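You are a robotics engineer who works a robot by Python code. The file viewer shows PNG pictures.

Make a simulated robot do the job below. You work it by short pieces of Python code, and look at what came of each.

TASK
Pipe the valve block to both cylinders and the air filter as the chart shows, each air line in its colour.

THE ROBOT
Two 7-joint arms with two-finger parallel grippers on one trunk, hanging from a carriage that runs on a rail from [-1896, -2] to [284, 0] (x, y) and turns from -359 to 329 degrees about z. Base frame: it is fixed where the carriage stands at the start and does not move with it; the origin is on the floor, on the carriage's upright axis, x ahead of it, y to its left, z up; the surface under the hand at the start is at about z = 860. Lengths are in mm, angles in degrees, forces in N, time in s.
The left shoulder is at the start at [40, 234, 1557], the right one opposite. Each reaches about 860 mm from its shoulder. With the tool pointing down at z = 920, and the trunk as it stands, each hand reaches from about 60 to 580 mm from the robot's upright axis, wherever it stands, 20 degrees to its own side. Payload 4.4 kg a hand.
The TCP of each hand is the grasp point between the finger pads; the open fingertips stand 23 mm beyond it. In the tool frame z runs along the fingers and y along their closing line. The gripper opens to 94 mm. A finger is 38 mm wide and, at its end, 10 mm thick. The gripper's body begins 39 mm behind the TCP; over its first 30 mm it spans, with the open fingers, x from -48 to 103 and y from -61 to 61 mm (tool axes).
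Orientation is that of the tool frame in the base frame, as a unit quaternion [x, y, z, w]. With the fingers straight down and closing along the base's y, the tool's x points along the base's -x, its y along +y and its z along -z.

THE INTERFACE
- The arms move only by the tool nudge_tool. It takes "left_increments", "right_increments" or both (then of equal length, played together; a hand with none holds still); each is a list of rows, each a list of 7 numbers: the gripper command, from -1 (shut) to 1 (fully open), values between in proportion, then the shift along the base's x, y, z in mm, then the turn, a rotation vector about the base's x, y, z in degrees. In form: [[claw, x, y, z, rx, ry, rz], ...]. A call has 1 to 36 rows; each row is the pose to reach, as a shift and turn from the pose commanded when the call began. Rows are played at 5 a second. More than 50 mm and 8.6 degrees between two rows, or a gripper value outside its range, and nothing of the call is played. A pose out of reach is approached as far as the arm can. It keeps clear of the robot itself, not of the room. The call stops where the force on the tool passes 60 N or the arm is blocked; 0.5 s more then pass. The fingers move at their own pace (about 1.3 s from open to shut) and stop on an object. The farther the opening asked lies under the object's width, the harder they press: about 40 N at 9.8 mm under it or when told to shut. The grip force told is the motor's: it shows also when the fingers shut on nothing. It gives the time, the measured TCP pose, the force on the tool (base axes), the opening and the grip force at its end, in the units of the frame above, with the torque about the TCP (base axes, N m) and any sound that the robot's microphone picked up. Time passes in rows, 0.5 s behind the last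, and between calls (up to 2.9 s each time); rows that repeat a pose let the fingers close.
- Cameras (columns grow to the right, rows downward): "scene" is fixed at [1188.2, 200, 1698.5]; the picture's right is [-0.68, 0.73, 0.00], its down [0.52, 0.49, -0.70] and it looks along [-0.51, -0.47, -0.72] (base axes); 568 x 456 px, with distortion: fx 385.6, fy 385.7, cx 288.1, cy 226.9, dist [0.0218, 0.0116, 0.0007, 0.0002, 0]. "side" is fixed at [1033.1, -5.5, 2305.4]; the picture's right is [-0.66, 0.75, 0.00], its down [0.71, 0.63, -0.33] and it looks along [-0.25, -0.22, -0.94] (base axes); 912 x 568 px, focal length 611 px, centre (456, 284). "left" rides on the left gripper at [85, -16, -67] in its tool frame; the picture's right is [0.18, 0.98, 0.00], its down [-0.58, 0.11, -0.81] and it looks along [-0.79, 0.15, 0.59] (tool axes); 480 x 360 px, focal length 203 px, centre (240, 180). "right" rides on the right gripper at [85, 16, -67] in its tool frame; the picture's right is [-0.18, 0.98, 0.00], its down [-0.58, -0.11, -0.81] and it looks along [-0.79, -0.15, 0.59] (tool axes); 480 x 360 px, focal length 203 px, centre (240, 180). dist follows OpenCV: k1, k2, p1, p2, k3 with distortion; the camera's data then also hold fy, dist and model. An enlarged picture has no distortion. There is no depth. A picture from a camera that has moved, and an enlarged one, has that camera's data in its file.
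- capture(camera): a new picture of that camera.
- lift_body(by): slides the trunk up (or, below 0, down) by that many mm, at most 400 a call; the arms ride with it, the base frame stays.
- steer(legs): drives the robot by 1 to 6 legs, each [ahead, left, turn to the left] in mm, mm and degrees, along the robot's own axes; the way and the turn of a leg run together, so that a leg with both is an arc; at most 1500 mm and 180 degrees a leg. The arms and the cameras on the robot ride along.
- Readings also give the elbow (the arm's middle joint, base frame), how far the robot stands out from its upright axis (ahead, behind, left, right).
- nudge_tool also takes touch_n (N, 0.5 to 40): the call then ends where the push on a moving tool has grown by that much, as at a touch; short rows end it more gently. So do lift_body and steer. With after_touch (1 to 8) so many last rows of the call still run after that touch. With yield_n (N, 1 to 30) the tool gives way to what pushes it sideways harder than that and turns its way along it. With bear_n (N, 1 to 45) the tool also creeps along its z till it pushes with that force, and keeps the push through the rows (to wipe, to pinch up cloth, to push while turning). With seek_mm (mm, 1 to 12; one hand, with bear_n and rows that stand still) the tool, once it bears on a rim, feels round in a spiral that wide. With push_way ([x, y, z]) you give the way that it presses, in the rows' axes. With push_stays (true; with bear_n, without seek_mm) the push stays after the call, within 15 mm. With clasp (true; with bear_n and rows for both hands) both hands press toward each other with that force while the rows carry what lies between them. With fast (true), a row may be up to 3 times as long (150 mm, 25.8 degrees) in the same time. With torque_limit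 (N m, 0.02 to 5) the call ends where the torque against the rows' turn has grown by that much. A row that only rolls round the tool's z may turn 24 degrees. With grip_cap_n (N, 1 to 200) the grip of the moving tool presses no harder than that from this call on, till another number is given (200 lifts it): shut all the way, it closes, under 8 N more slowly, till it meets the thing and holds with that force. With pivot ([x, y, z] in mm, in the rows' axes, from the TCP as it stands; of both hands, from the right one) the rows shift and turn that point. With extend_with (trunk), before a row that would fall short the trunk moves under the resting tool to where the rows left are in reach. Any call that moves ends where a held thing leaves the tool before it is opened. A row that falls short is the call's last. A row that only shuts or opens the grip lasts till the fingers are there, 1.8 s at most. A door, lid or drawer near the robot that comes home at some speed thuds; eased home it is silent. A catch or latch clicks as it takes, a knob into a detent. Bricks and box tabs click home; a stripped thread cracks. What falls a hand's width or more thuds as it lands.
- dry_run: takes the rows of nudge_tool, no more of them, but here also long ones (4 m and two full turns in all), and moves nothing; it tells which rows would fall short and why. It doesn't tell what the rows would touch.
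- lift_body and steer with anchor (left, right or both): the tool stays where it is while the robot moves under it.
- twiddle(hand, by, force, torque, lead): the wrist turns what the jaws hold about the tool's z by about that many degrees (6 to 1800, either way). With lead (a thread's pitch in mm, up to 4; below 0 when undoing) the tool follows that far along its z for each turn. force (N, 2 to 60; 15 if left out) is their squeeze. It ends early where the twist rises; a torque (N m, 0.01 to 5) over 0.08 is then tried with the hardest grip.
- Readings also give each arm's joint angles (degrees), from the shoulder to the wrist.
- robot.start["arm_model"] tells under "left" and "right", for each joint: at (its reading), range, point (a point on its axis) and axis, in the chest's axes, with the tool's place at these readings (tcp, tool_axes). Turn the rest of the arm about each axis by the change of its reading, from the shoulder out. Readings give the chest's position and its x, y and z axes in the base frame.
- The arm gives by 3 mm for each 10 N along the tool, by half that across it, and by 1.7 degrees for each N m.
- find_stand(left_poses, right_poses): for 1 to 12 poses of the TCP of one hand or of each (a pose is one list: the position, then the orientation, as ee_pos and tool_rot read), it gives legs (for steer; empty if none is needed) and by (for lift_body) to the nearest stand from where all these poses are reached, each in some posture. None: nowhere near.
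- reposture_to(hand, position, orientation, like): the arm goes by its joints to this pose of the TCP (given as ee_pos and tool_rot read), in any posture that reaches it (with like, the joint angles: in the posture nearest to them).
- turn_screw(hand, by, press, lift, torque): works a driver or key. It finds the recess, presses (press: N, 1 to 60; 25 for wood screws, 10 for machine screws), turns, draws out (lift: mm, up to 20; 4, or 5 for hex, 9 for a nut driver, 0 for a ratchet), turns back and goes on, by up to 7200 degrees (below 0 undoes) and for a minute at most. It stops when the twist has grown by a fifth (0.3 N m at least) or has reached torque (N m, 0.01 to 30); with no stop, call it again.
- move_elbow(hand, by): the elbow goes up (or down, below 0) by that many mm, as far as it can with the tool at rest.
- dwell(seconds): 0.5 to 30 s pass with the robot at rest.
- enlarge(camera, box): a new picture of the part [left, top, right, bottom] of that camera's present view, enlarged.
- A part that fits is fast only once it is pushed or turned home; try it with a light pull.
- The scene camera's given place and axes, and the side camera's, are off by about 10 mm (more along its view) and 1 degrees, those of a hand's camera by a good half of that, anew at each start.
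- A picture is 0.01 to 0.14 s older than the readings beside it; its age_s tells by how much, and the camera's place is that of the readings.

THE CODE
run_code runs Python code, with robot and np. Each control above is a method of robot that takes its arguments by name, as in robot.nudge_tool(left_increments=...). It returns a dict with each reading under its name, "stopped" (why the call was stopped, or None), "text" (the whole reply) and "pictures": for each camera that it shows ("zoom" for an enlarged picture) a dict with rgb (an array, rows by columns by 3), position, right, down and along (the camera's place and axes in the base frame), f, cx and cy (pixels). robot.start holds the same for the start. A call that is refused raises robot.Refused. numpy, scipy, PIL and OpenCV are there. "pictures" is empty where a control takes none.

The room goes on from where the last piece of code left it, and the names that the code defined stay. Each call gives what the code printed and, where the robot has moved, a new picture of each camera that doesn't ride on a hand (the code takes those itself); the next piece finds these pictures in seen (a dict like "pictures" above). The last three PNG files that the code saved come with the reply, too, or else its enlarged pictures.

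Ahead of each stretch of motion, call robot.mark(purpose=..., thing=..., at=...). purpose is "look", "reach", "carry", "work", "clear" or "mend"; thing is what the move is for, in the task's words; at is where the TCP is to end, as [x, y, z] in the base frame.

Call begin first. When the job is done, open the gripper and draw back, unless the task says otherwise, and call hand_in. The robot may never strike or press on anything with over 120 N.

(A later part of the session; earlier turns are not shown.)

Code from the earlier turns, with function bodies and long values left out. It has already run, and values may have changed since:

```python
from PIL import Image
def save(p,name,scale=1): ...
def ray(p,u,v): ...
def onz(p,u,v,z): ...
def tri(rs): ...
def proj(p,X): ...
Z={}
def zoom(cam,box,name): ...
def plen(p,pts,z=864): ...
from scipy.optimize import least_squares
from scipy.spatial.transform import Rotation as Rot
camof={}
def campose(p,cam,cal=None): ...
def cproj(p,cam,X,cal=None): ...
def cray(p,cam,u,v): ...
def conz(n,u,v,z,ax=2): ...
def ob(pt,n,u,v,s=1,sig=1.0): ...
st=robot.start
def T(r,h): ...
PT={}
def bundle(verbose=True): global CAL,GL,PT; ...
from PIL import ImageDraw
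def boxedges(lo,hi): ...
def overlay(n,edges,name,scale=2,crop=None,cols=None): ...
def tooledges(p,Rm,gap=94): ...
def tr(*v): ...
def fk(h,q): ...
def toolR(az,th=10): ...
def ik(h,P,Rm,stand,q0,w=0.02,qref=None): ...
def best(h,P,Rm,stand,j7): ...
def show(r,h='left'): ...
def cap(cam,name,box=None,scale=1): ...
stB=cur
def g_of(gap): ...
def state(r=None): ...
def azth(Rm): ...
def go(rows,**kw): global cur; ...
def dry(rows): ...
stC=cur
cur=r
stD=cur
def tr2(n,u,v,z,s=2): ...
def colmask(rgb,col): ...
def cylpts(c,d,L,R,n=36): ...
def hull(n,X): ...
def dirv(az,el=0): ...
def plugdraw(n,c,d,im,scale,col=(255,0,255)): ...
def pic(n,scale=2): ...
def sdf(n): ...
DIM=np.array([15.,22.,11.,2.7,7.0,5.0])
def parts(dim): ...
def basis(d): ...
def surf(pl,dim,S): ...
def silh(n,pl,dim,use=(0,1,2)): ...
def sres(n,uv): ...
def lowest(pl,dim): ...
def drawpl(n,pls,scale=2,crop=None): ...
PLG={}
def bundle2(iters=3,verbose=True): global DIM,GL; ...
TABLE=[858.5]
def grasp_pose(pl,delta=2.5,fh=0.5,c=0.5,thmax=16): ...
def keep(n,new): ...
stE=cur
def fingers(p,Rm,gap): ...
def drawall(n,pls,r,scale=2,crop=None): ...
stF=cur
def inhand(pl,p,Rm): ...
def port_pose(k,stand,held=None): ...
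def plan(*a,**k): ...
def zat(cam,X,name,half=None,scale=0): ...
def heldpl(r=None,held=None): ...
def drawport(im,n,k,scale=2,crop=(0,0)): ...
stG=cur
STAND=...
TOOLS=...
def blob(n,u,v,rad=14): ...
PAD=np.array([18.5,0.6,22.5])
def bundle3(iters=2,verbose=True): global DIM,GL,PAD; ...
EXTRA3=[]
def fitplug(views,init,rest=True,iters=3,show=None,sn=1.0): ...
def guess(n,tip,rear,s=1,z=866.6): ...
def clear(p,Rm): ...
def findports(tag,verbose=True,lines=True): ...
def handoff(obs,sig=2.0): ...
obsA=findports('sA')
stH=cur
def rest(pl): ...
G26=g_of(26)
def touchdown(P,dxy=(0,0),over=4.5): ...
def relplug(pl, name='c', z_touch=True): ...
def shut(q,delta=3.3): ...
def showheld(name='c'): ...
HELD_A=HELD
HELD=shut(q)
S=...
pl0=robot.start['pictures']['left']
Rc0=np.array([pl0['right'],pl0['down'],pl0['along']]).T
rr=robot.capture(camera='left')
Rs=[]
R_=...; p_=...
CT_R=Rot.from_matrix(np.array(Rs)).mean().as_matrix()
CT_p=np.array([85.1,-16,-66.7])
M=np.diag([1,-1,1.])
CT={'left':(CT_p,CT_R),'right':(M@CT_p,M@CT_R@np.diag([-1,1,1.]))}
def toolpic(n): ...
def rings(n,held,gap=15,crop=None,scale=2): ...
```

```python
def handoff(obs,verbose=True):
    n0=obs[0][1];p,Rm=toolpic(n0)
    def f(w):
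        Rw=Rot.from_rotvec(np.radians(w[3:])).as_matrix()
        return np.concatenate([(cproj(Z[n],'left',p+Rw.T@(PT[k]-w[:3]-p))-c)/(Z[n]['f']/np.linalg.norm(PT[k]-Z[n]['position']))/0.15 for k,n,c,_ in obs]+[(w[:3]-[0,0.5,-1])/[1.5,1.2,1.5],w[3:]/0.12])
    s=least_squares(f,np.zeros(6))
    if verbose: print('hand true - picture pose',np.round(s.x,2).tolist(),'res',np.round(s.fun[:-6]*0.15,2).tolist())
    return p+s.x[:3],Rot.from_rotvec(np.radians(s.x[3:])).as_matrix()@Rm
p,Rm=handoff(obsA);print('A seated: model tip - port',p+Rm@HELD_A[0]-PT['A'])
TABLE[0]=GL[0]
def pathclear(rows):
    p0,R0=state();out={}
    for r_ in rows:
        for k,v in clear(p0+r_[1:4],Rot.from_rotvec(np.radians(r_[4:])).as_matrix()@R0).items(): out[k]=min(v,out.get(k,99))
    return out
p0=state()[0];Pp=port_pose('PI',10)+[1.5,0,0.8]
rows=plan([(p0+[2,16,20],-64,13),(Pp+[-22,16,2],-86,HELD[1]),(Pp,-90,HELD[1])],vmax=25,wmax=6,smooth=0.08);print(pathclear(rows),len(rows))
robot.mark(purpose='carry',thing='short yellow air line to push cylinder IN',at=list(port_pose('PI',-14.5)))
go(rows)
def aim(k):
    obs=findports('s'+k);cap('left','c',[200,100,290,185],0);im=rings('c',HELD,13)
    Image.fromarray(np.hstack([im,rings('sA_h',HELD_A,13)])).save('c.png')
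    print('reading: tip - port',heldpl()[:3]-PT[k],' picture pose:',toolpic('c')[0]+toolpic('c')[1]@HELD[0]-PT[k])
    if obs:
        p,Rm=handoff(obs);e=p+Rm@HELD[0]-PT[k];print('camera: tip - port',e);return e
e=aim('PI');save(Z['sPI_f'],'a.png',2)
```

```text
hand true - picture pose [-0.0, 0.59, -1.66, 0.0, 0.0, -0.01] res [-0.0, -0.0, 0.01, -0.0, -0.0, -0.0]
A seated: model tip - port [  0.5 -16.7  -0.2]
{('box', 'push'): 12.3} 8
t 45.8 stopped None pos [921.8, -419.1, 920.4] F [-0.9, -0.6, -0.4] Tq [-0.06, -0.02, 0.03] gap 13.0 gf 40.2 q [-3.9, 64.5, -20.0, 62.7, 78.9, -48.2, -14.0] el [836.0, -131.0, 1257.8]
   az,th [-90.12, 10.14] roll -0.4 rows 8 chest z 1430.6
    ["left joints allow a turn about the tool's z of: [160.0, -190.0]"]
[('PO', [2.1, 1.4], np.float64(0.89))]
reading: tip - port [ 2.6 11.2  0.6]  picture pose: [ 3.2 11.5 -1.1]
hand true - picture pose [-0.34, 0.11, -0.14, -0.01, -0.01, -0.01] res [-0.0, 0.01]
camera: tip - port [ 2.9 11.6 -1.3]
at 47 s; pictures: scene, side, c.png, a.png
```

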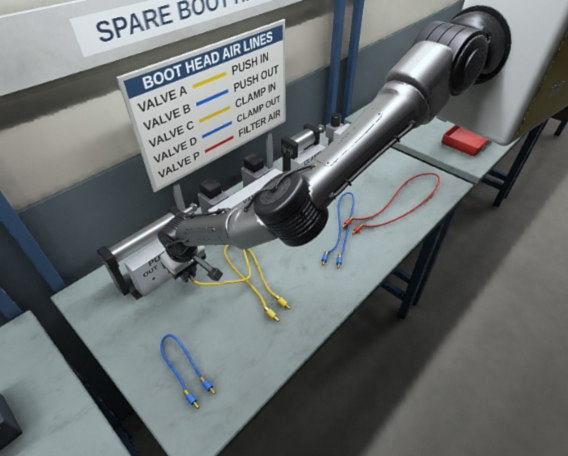

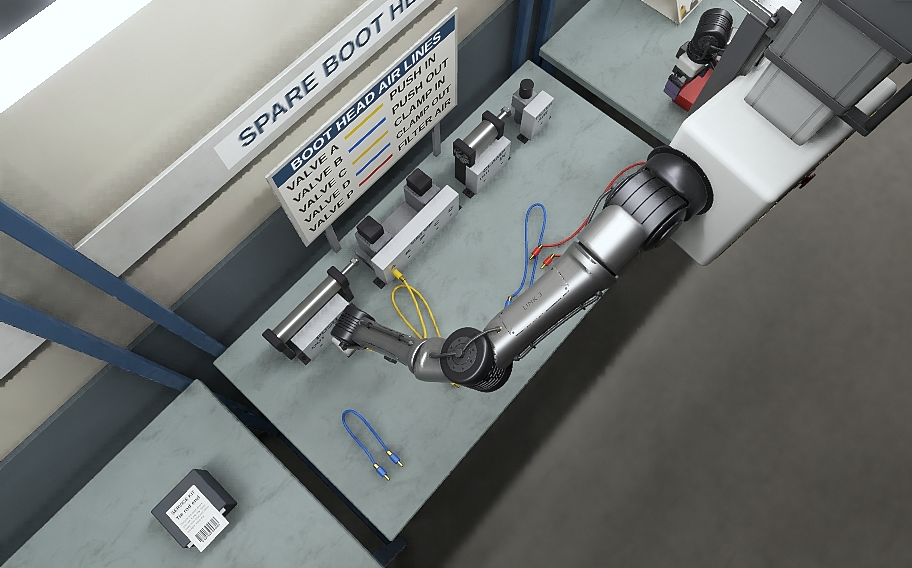

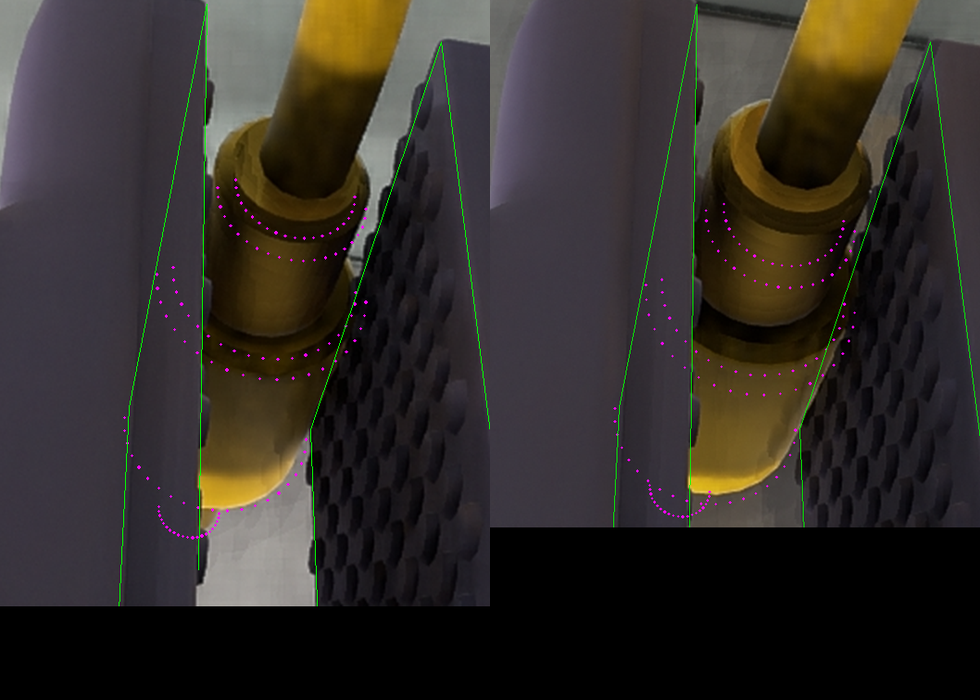

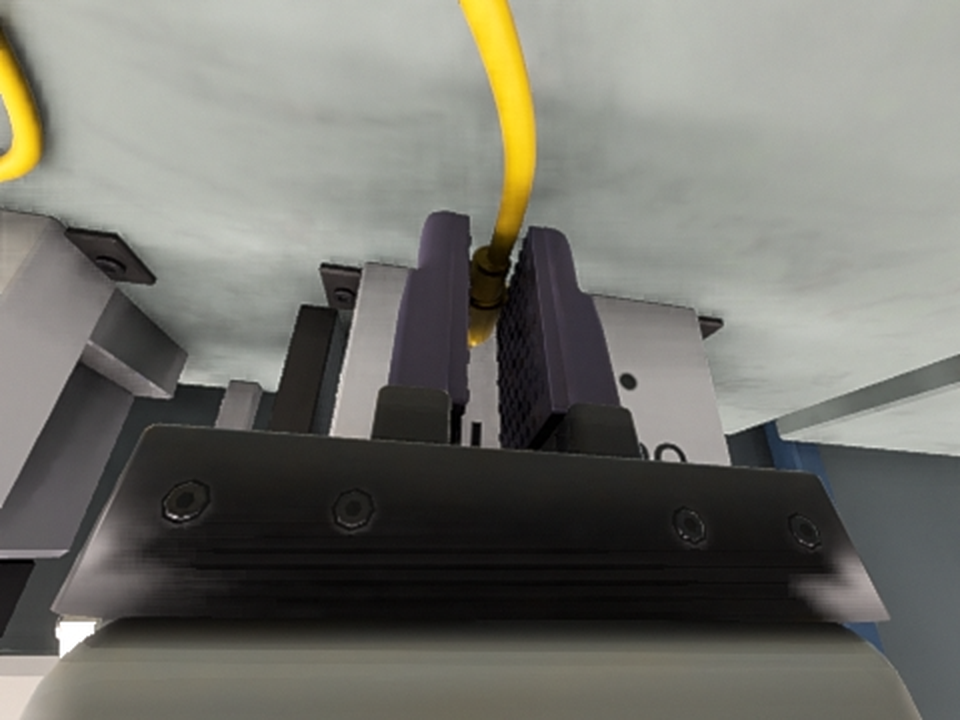

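```python
zat('side',PT['A']+[0,20,0],'b',38);seat=np.array([*(PT['A']+[0,-14.5,0]),-90,0]);drawpl('b',[seat],1).save('b.png')
def feed(k,e,tgt=(0.5,-0.7)):
    dx,dz=tgt[0]-e[0],tgt[1]-e[2];L=e[1]
    ys=[L*0.35,L*0.7,L,L+3.5,L+7.5,L+11.5,L+14,L+16,L+18];y0=state()[0][1]
    r=go([[-1,dx*min(1,y/(L*0.6)),-y,dz*min(1,y/(L*0.6)),0,0,0] for y in map(float,ys)],touch_n=7)
    depth=y0-state()[0][1]-L;print('depth',round(depth,1));return depth
def home(k,thing,extra=13):
    robot.mark(purpose='work',thing=thing,at=list(port_pose(k,-14.5)))
    r=go([[-1,0,-y,0,0,0,0] for y in (4,8,11,extra,extra)]);print('tip - port',heldpl()[:3]-PT[k]);return r
d=feed('PI',e)
if d>7: r=home('PI','short yellow air line, push home in push cylinder IN')
```

```text
t 51.9 stopped stopped in row 5 (left hand): the force on the tool changed by as much as was asked; the commanded pose now lies on the row's line, as far along as the tool got pos [920.1, -429.2, 920.4] F [-0.8, 4.1, 2.5] Tq [-0.01, 0.02, 0.01] gap 13.4 gf 39.9 q [-1.3, 63.6, -20.6, 61.4, 77.8, -49.5, -14.2] el [832.7, -138.9, 1254.1]
   az,th [-90.12, 10.3] roll -0.4 rows 9 chest z 1430.6
    ["left joints allow a turn about the tool's z of: [160.0, -190.0]", "stopped in row 5 (left hand): the force on the tool changed by as much as was asked; the commanded pose now lies on the row's line, as far along as the tool got"]
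depth -1.5
at 52 s; pictures: scene, side, b.png
```

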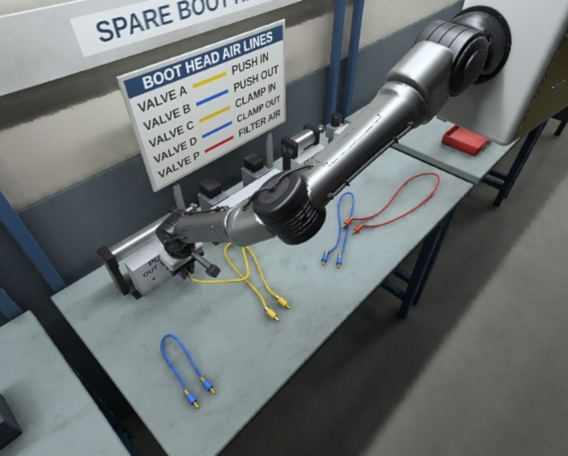

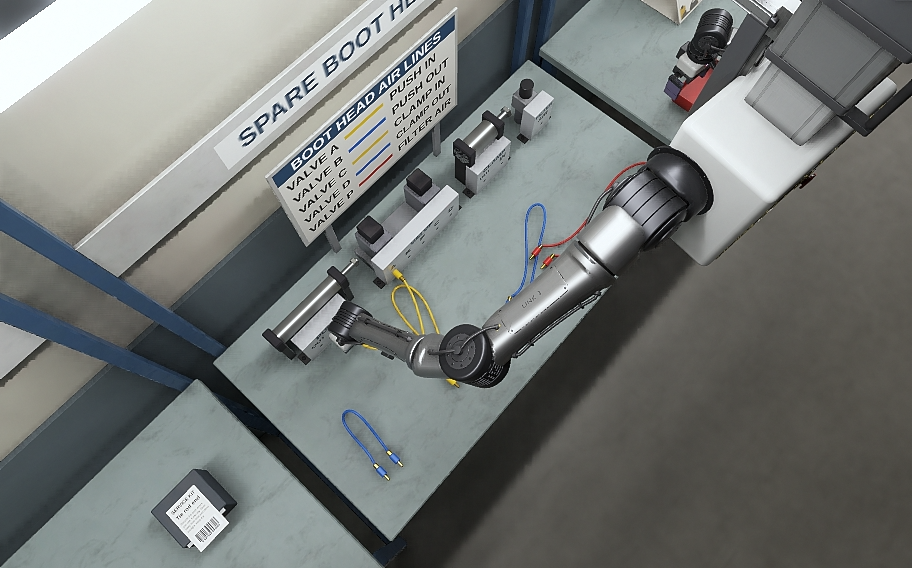

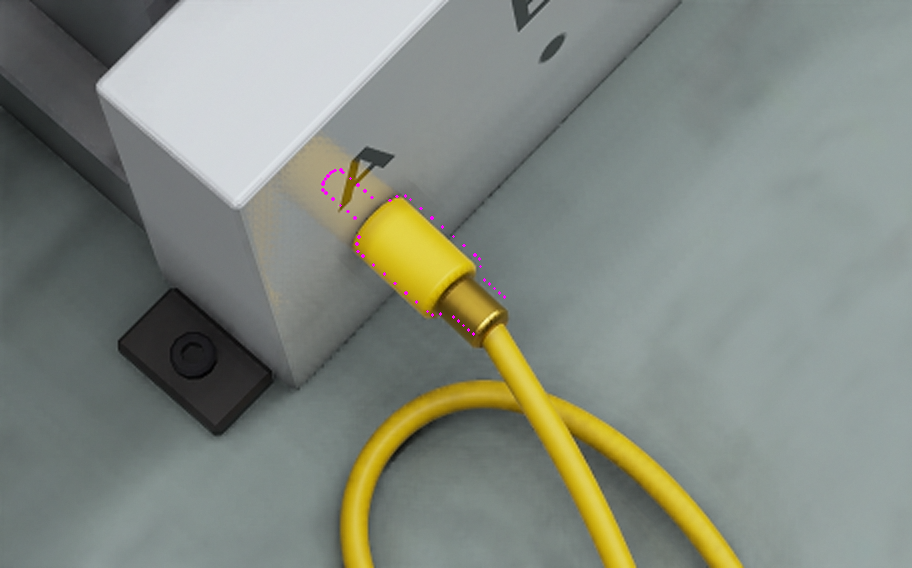

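```python
e=aim('PI');cap('left','a',[215,150,275,195],2)
im=pic('a');drawport(im,'a','PI');im.save('a.png')
```

```text
[('PO', [4.9, 15.0], np.float64(0.94))]
reading: tip - port [0.9 1.1 0.7]  picture pose: [1.  0.9 2.2]
hand true - picture pose [-0.67, 0.48, -1.81, 0.0, 0.01, -0.0] res [-0.01, -0.01]
camera: tip - port [0.3 1.4 0.3]
at 52 s; pictures: c.png, a.png
```

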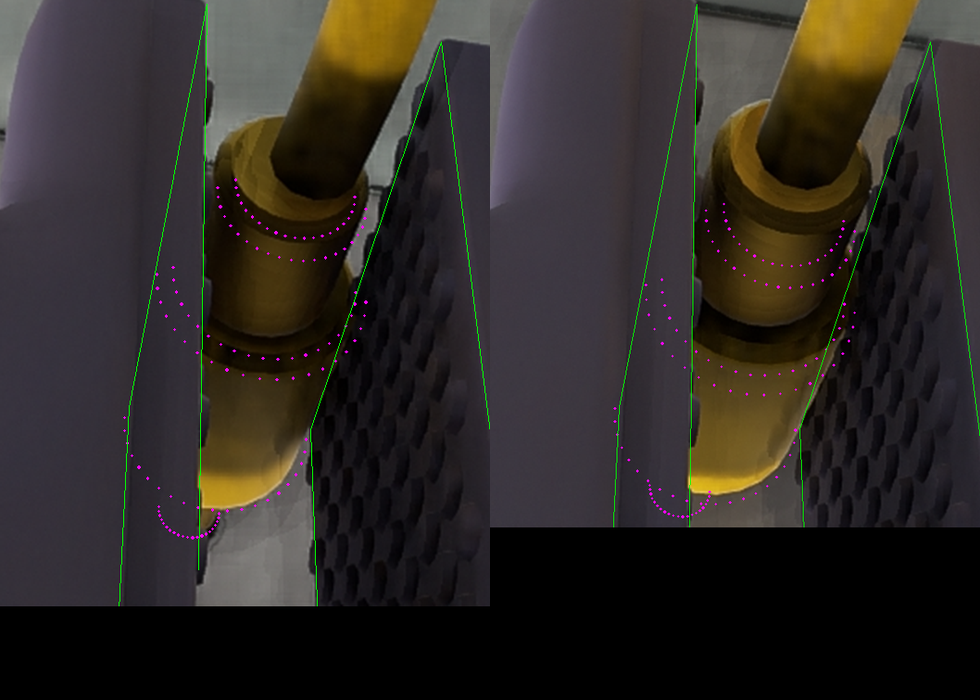

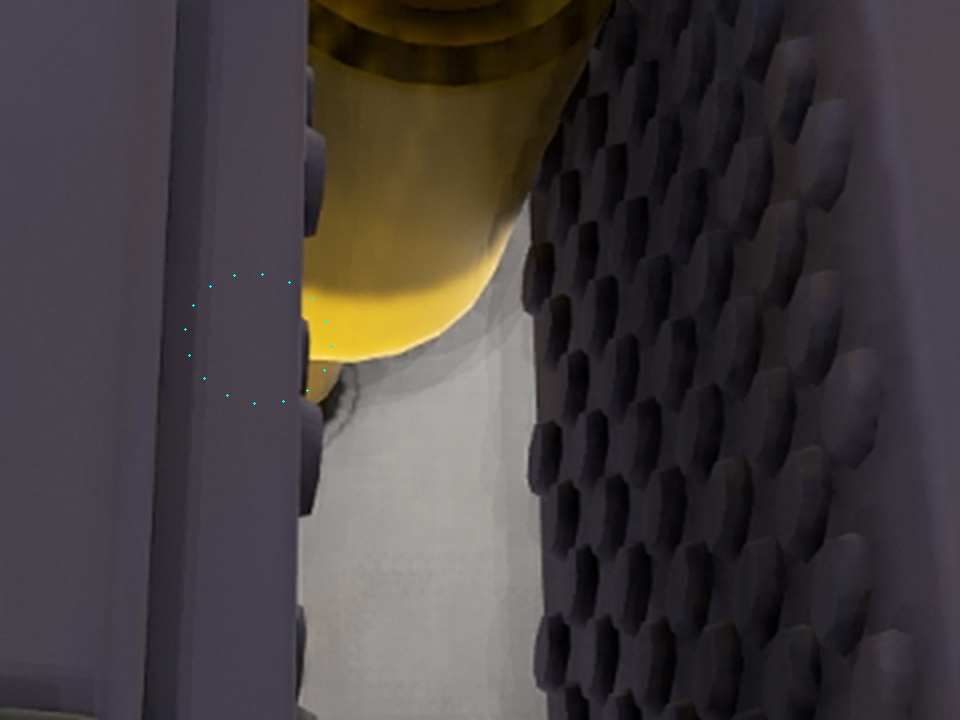

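```python
robot.mark(purpose='work',thing='short yellow air line, push home in push cylinder IN',at=list(port_pose('PI',-14.5)))
r=go([[-1,0,0,0,0,0,0]]*3,bear_n=24,seek_mm=2.5,push_way=[0,-1,0]);print('tip - port',heldpl()[:3]-PT['PI'])
e=aim('PI')
```

```text
t 56.4 stopped stopped in row 3 (left hand): it sank and bears again, or is held from two sides; the commanded pose is now the measured one pos [919.5, -445.9, 924.2] F [-1.0, 9.4, 1.3] Tq [0.08, -0.03, 0.02] gap 13.0 gf 39.8 q [6.3, 61.5, -23.4, 57.0, 74.3, -56.0, -14.1] el [822.8, -160.3, 1244.6]
   az,th [-89.67, 6.32] roll 0.14 rows 3 chest z 1429.4
    ["left joints allow a turn about the tool's z of: [160.0, -190.0]", 'the left tool went since the first touch: [-0.9, -15.8, 2.4]', 'heard: snap', 'stopped in row 3 (left hand): it sank and bears again, or is held from two sides; the commanded pose is now the measured one']
tip - port [  0.8 -14.2   1.8]
[('PO', [6.3, 3.3], np.float64(0.94))]
reading: tip - port [  0.8 -14.2   1.8]  picture pose: [  0.6 -13.3   0.6]
hand true - picture pose [-0.64, -0.08, -0.44, -0.0, -0.0, -0.01] res [-0.01, 0.01]
camera: tip - port [ -0.  -13.4   0.1]
at 56 s; pictures: scene, side, c.png
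```

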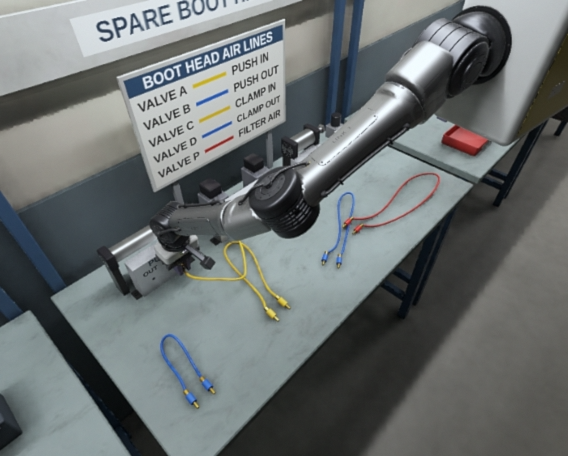

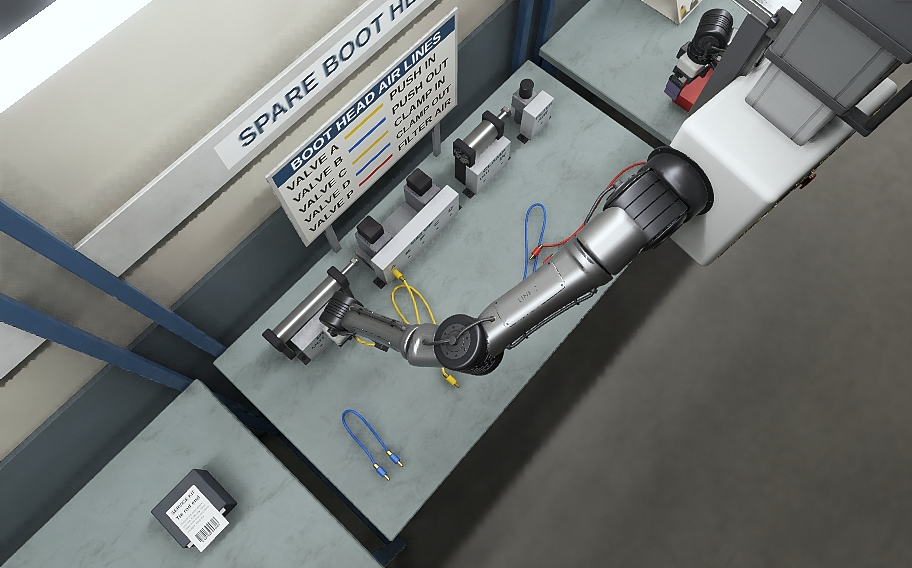

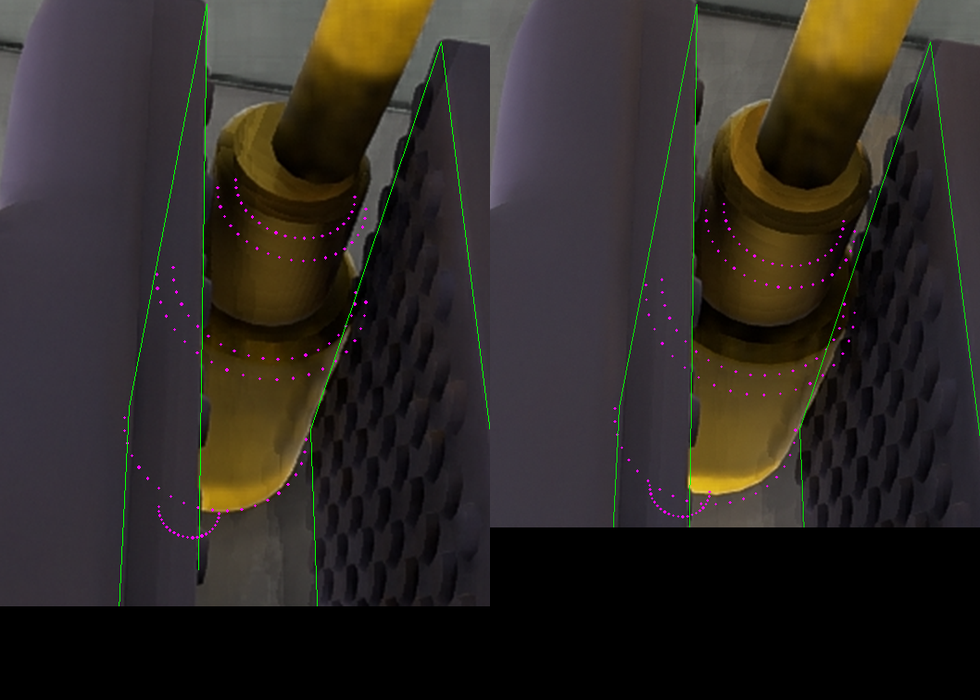

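```python
r=go([[-1,0,y,0,0,0,0] for y in (3,6,8,8.5,8.5)]);print('tip - port',heldpl()[:3]-PT['PI'])
pl=PLG['b2a'];X=pl[:3]-22*dirv(pl[3])
zat('scene',X,'a',40);zat('side',X,'b',60);drawpl('a',[PLG['b2a'],PLG['b2b']]).save('a.png')
P,az,th=grasp_pose(rest(pl),delta=3,fh=0.6,c=0.2);print(P,az,th)
```

```text
t 57.4 stopped None pos [919.3, -445.6, 923.8] F [2.7, -9.1, -6.2] Tq [0.05, -0.08, 0.17] gap 13.0 gf 40.4 q [4.9, 61.9, -23.0, 58.0, 74.5, -54.9, -13.4] el [823.3, -157.4, 1243.7]
   az,th [-89.25, 7.06] roll 0.36 rows 5 chest z 1430.3
    ["left joints allow a turn about the tool's z of: [160.0, -190.0]"]
tip - port [  1.  -14.2   1.9]
[ 594.4 -216.6  886.1] 26.61795144203435 12.221601986376063
at 57 s; pictures: scene, side, a.png
```

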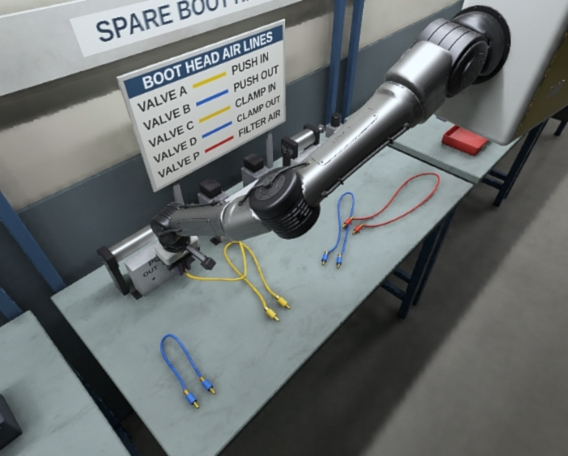

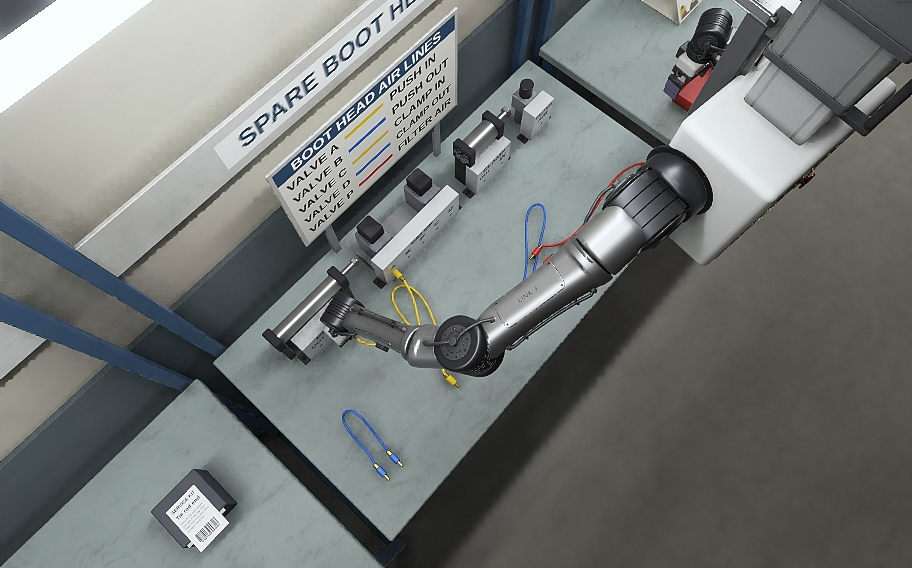

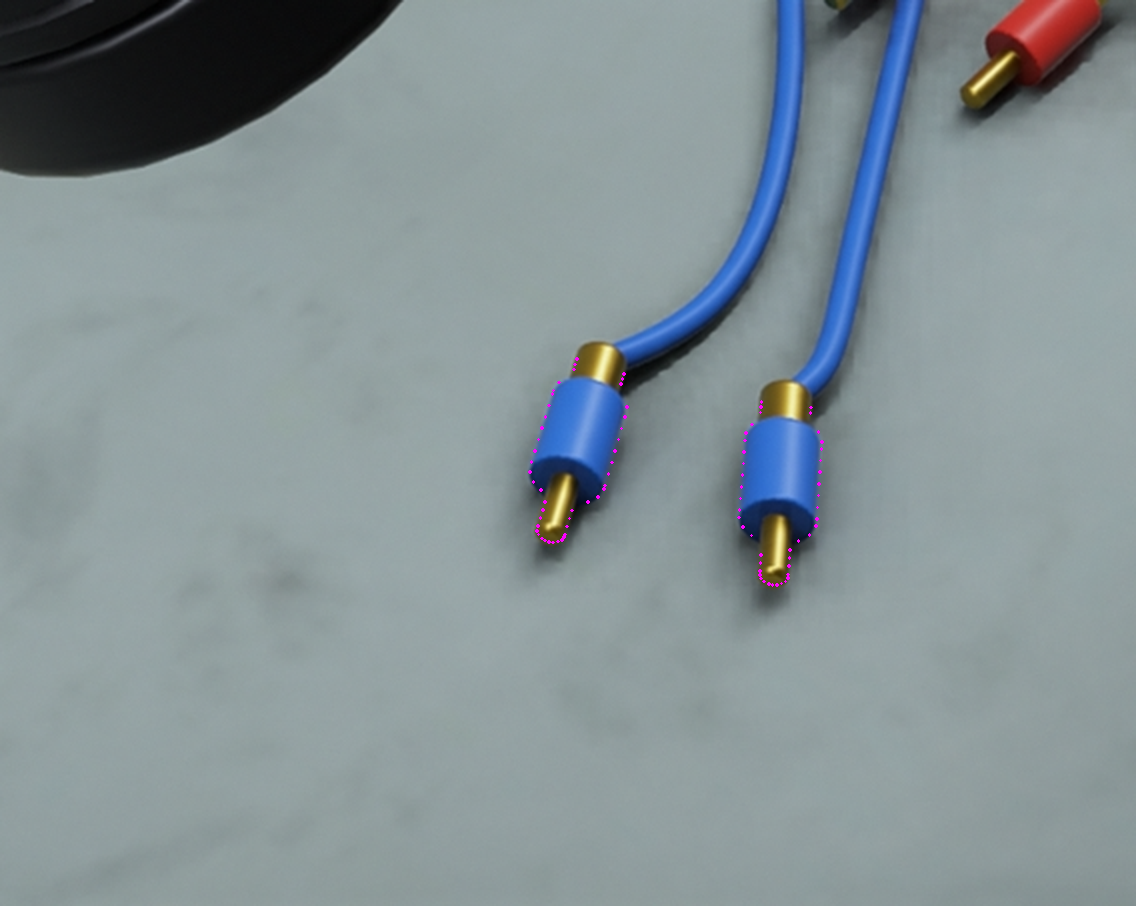

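```python
def release(thing,back=-4):
    robot.mark(purpose='clear',thing=thing,at=list(state()[0]+[0,15,28]))
    go([[-1,0.4,back*0.7,-0.6,0,0,0],[G26,0.8,back,-1,0,0,0],[G26,0.8,back,-1,0,0,0]])
release('short yellow air line, plug in push cylinder IN')
p0=state()[0]
rows=plan([(p0+[0,14,32],-90,9),(p0+[-40,70,55],-72,11),(P+[25,-12,70],az-8,th),(P+[0,0,40],az,th),(P+[0,0,8],az,th)],smooth=0.03);dry(rows);print(pathclear(rows))
```

```text
t 58.4 stopped None pos [920.2, -443.6, 923.0] F [-0.2, -0.4, -0.7] Tq [-0.02, 0.0, 0.0] gap 26.3 gf 0.1 q [5.1, 61.8, -23.0, 57.7, 74.7, -54.9, -14.2] el [826.8, -157.6, 1246.8]
   az,th [-89.83, 6.97] roll 0.15 rows 3 chest z 1430.2
    ["left joints allow a turn about the tool's z of: [160.0, -190.0]"]
18 every row is in reach
{('box', 'push'): 13.9, ('rail', 'push'): 13.9, ('fing', 'push'): 9.6}
at 58 s; pictures: scene, side
```

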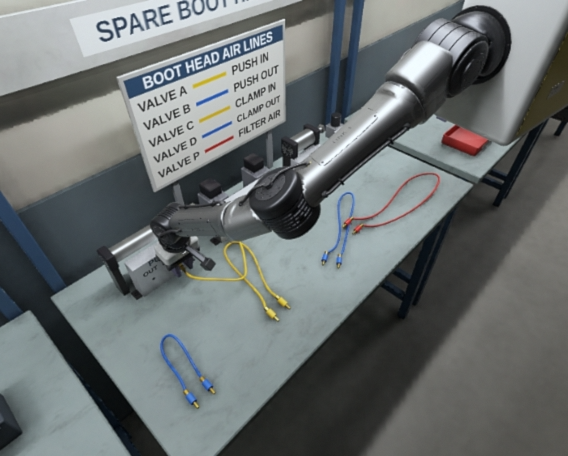

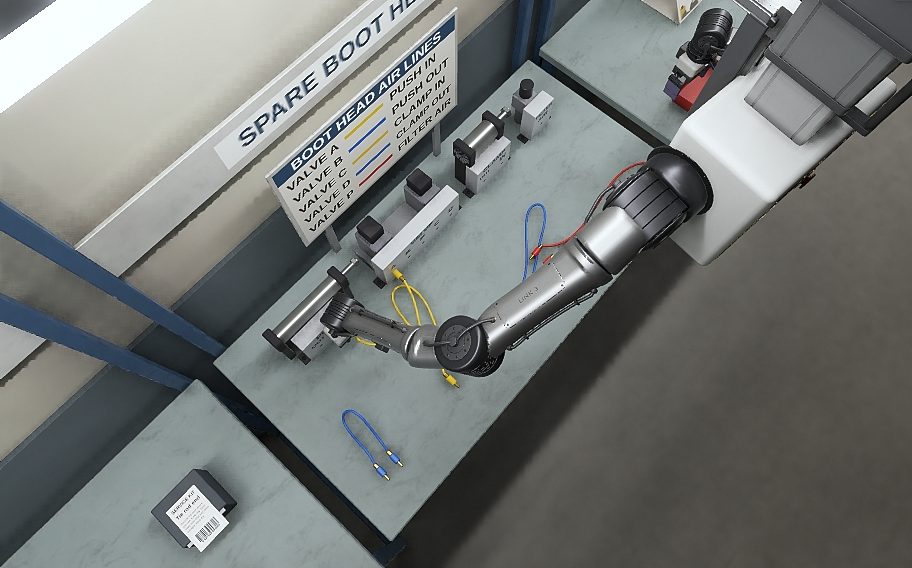

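```python
robot.mark(purpose='reach',thing='long blue air line, first plug',at=list(P))
go(rows)
def relplug(pl,name='c',z_touch=True,zoff=0,spitch=1.5):
    zat('left',pl[:3]-22*dirv(pl[3]),name,62);p,Rm=toolpic(name);dz=(p+Rm@[18.7,0,22.6])[2]-0.15-GL[0] if z_touch else zoff
    q=pl.copy();q[2]+=dz
    for it in range(3):
        S_=silh(name,q,DIM);sc=Z[name]['f']/np.linalg.norm(q[:3]-Z[name]['position'])
        def f(x): return np.r_[sres(name,cproj(Z[name],'left',surf(x,DIM,S_)))/(sc*0.5),(lowest(x,DIM)-GL[0]-dz)/0.2,(x[4]-pl[4])/spitch,(x[3]-pl[3])/3]
        q=least_squares(f,q,loss='cauchy' if it else 'soft_l1').x
    d=dirv(q[3],q[4]);a,b=basis(d);F=p+Rm@[-18.7,0,22.6]
    print('plug',q,'delta',round((q[:3]-F)@d-DIM[0],1),'lateral',round((q[:3]-25*d-p)@a,1),'F above axis',round((F-q[:3])@b,1),'TH',round(azth(Rm)[1]-q[4],1),'yaw',round(q[3]-azth(Rm)[0],1))
    drawpl(name,[q]).save(name+'.png');return q,p,Rm
def shut(rel,delta=3.3):
    q,p,Rm=rel;d=dirv(q[3]);a,b=basis(d);F=p+Rm@[-18.7,0,22.6]
    s=d*np.clip((q[:3]-F)@dirv(q[3],q[4])-DIM[0]-delta,-3,3)+a*np.clip((q[:3]-25*d-p)@a,-2.5,2.5)
    if np.linalg.norm(s)<0.8: s=s*0
    go([[-1,float(s[0]),float(s[1]),0,0,0,0]]*3)
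    tip=Rm.T@(q[:3]-p-s);tip[1]=0;H=(tip,azth(Rm)[1]-q[4]);print('held',H);return H
rel=relplug(rest(pl),z_touch=False)
zat('scene',PT['PI']+[0,15,0],'a',28);drawpl('a',[np.array([*(PT['PI']+[0,-14.5,0]),-90,0])]).save('a.png')
```

```text
t 62.5 stopped None pos [593.1, -218.0, 894.6] F [0.4, 0.7, 0.2] Tq [-0.04, 0.0, 0.0] gap 26.3 gf 0.1 q [-29.4, 36.4, -15.7, 118.3, 16.4, -89.1, 153.6] el [737.1, 28.9, 1148.7]
   az,th [26.74, 12.16] roll 0.06 rows 18 chest z 1430.1
    ["left joints allow a turn about the tool's z of: [360.0, -70.0]"]
plug [ 636.2 -195.6  864.5   26.6   -0.3] delta 9.6 lateral -0.2 F above axis 11.2 TH 12.6 yaw -0.1
at 62 s; pictures: scene, side, c.png, a.png
```

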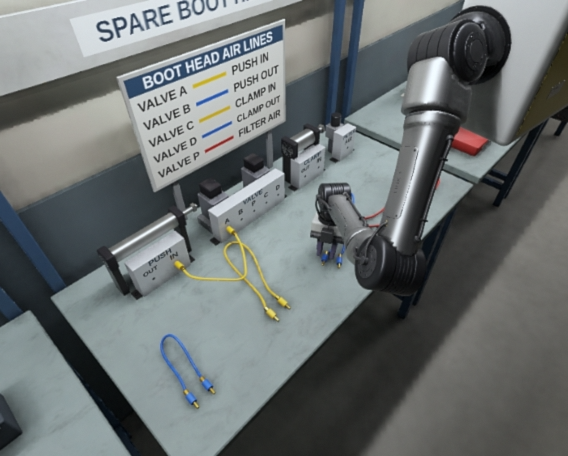

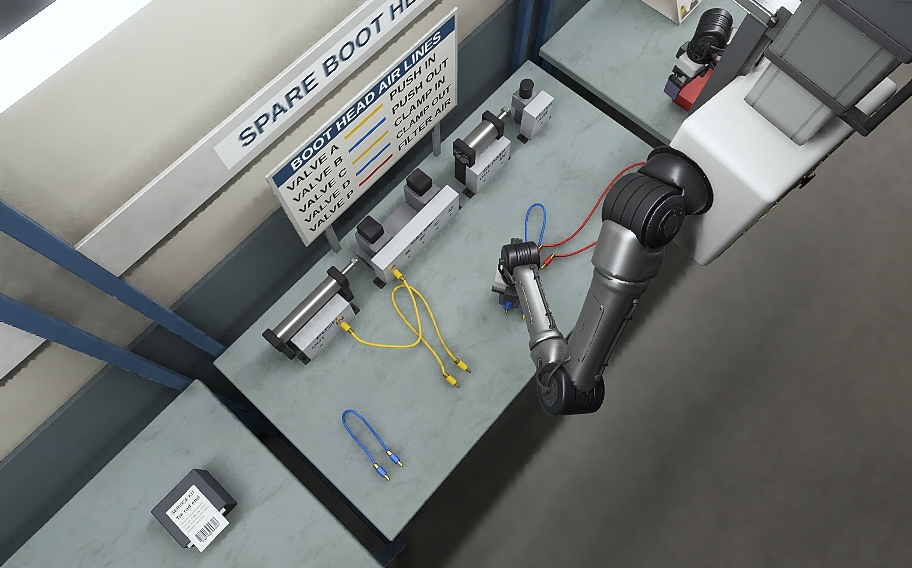

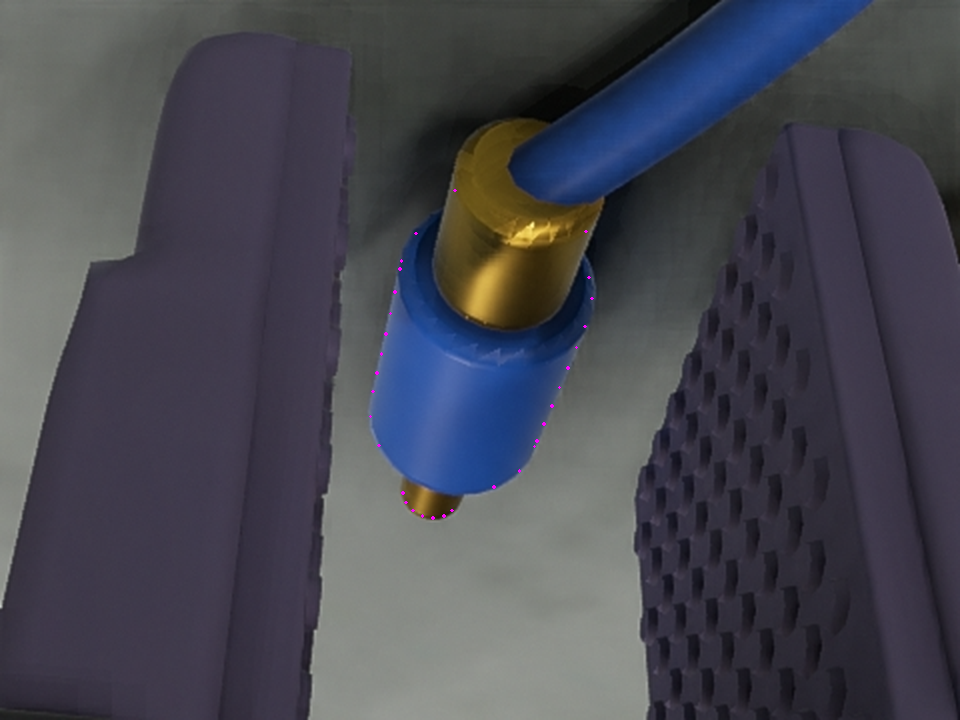

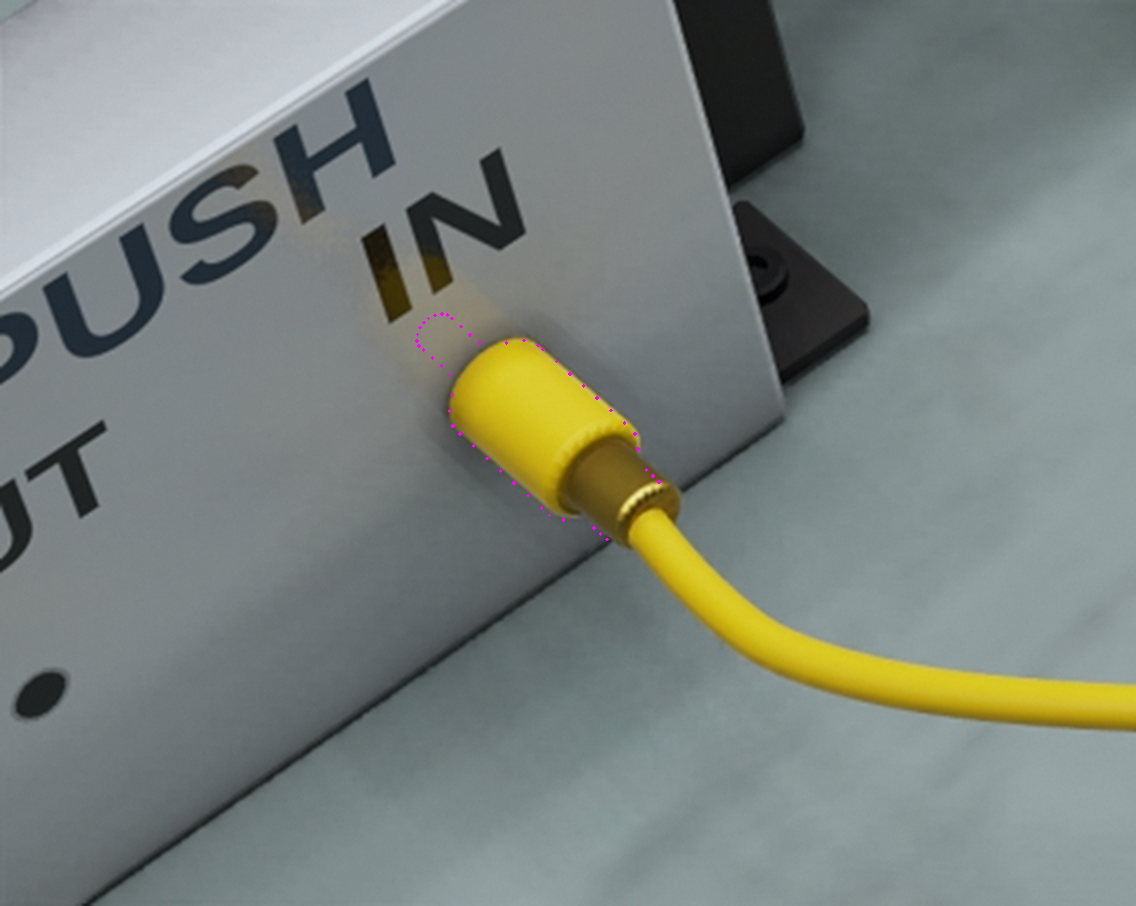

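```python
def rob(e): return np.sign(e)*np.sqrt(np.log1p(e**2))
def relplug(pl,name='c',z_touch=True,zoff=0,spitch=1.0):
    zat('left',pl[:3]-22*dirv(pl[3]),name,62);p,Rm=toolpic(name);dz=(p+Rm@[18.7,0,22.6])[2]-0.15-GL[0] if z_touch else zoff
    q=pl.copy();q[2]+=dz;x=np.r_[q,0]
    for it in range(4):
        S_=silh(name,x[:5],DIM);sc=Z[name]['f']/np.linalg.norm(q[:3]-Z[name]['position'])
        def f(x):
            e=(sres(name,cproj(Z[name],'left',surf(x[:5],DIM,S_)))/sc-x[5])/0.4
            return np.r_[rob(e) if it else e/np.sqrt(1+abs(e)),(lowest(x[:5],DIM)-GL[0]-dz)/0.05,(x[4]-pl[4])/spitch,(x[3]-pl[3])/3,x[5]/0.3]
        x=least_squares(f,x).x
    q=x[:5];d=dirv(q[3],q[4]);a,b=basis(d);F=p+Rm@[-18.7,0,22.6]
    print('plug',q,'edge',round(x[5],2),'delta',round((q[:3]-F)@d-DIM[0],1),'lateral',round((q[:3]-25*d-p)@a,1),'F above axis',round((F-q[:3])@b,1),'TH',round(azth(Rm)[1]-q[4],1),'yaw',round(q[3]-azth(Rm)[0],1))
    drawpl(name,[q]).save(name+'.png');return q,p,Rm
touchdown(P,(1.0,0.7))
rel=relplug(rest(pl))
zat('scene',pl[:3]+[-15,-8,15],'a',28);drawall('a',[pl],cur,2).save('a.png')
```

```text
t 64.0 stopped stopped in row 5 (left hand): the force on the tool changed by as much as was asked; the commanded pose now lies on the row's line, as far along as the tool got pos [594.5, -217.2, 886.4] F [-0.2, 0.8, 0.2] Tq [-0.01, 0.01, -0.01] gap 26.3 gf 0.1 q [-29.4, 36.0, -15.8, 116.9, 16.1, -87.8, 153.1] el [734.9, 28.7, 1148.8]
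   az,th [26.63, 12.16] roll 0.07 rows 7 chest z 1430.0
    ["left joints allow a turn about the tool's z of: [360.0, -70.0]", "stopped in row 5 (left hand): the force on the tool changed by as much as was asked; the commanded pose now lies on the row's line, as far along as the tool got"]
low corner z 860.4
plug [ 630.5 -198.4  867.3   26.8   -0.8] edge 0.42 delta 3.0 lateral -1.1 F above axis 0.4 TH 13.0 yaw 0.2
at 64 s; pictures: scene, side, c.png, a.png
```

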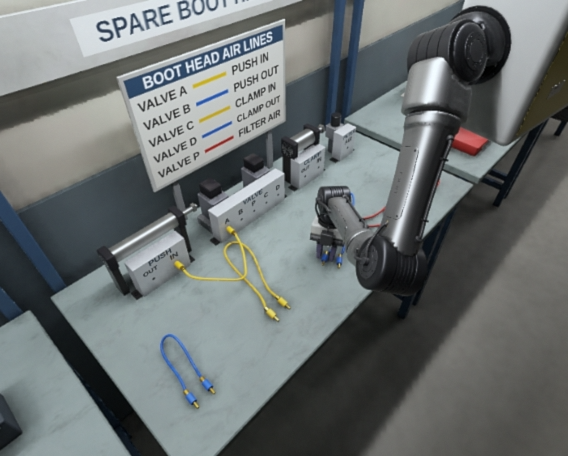

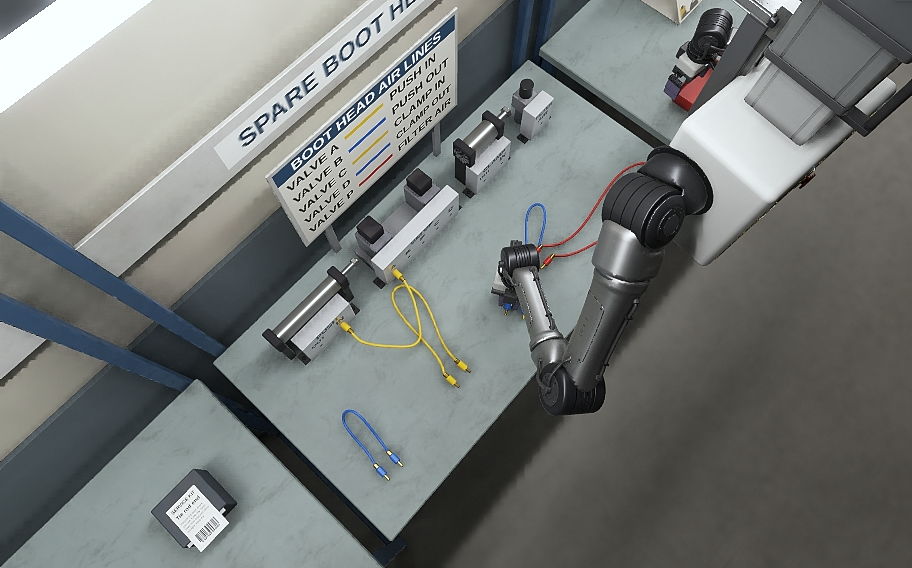

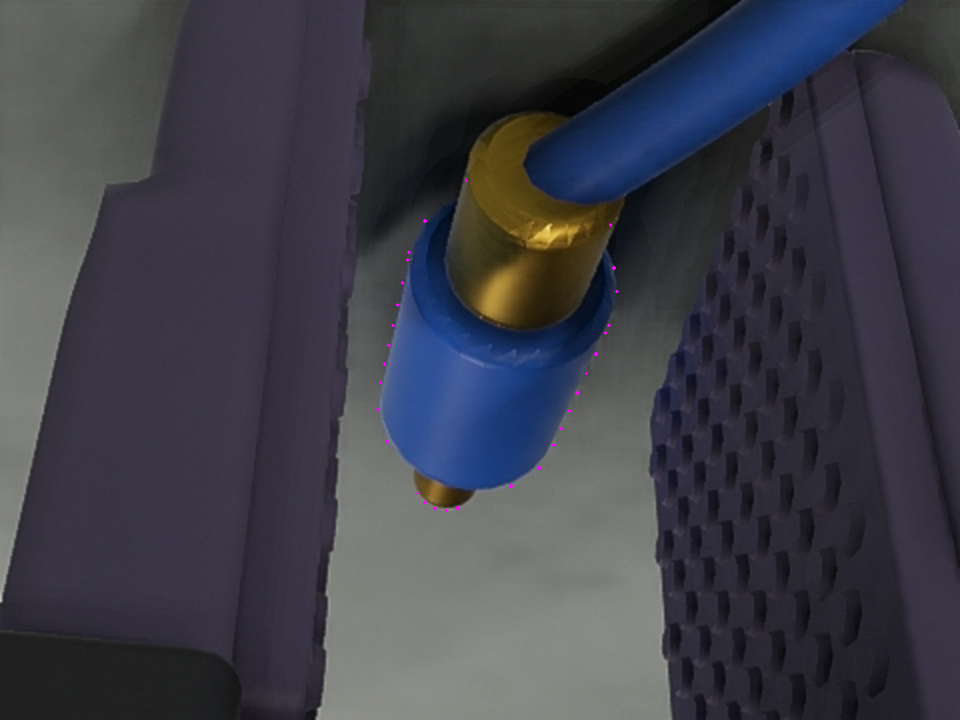

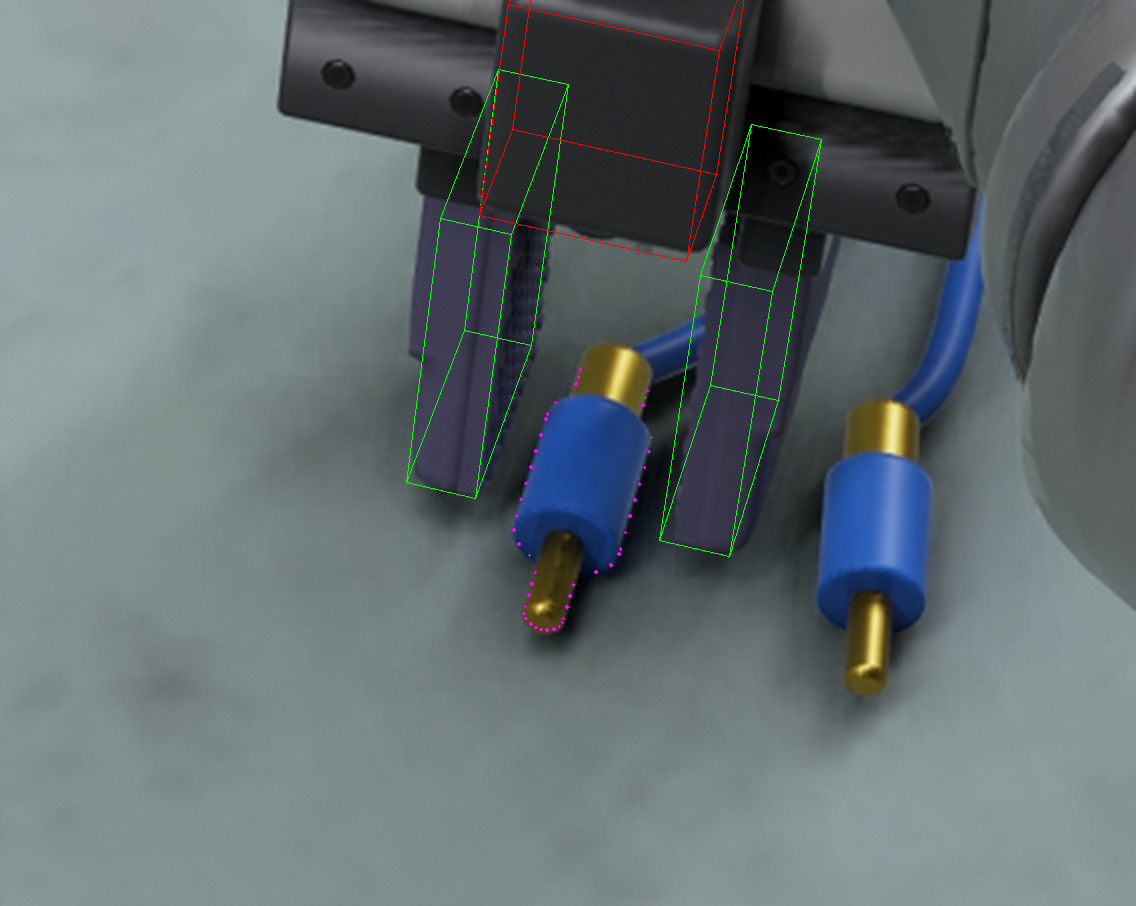

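```python
HELD=shut(rel);cap('left','c',[200,100,290,185],0);im0=rings('c',HELD,13)
p0=state()[0];Pp=port_pose('B',10)+[0.8,0,0.8]
rows=plan([(p0+[12,4,28],25,12),((680,-222,926),5,12),((695,-320,928),-52,13),(Pp+[2,32,4],-87,HELD[1]),(Pp,-90,HELD[1])],vmax=36,wmax=7.5,smooth=0.04);dry(rows);print(pathclear(rows))
robot.mark(purpose='carry',thing='long blue air line to valve port B',at=list(port_pose('B',-14.5)))
go(rows);e=aim('B');save(Z['sB_f'],'a.png',2)
Image.fromarray(np.hstack([im0,rings('c',HELD,13)])).save('c.png')
```

```text
t 64.7 stopped None pos [595.3, -216.5, 886.2] F [-0.4, 0.1, 0.7] Tq [0.01, -0.02, -0.04] gap 13.9 gf 40.0 q [-29.4, 36.1, -15.7, 116.9, 16.2, -87.8, 153.0] el [737.3, 28.2, 1145.8]
   az,th [26.63, 12.16] roll 0.07 rows 3 chest z 1430.1
    ["left joints allow a turn about the tool's z of: [360.0, -70.0]"]
held (array([-36.,   0.,  27.]), np.float64(13.03999452289789))
19 every row is in reach
{('box', 'valve'): 16.0}
t 69.0 stopped None pos [687.6, -421.1, 918.6] F [0.4, 0.0, -0.5] Tq [-0.03, 0.03, 0.01] gap 13.3 gf 39.7 q [0.2, 62.6, -36.7, 98.7, 43.8, -52.6, 40.1] el [827.1, -139.7, 1240.5]
   az,th [-89.45, 13.23] roll -0.15 rows 19 chest z 1429.9
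    ["left joints allow a turn about the tool's z of: [230.0, -220.0]"]
[('P', [3.5, 13.9], np.float64(0.87)), ('C', [6.6, 15.3], np.float64(0.9))]
reading: tip - port [ 2.1  8.3 -0.1]  picture pose: [1.4 8.4 1.1]
hand true - picture pose [-0.41, 1.21, -1.19, 0.0, -0.0, -0.02] res [0.02, 0.01, -0.02, -0.01]
camera: tip - port [ 1.   9.6 -0.1]
at 70 s; pictures: scene, side, a.png, c.png
```

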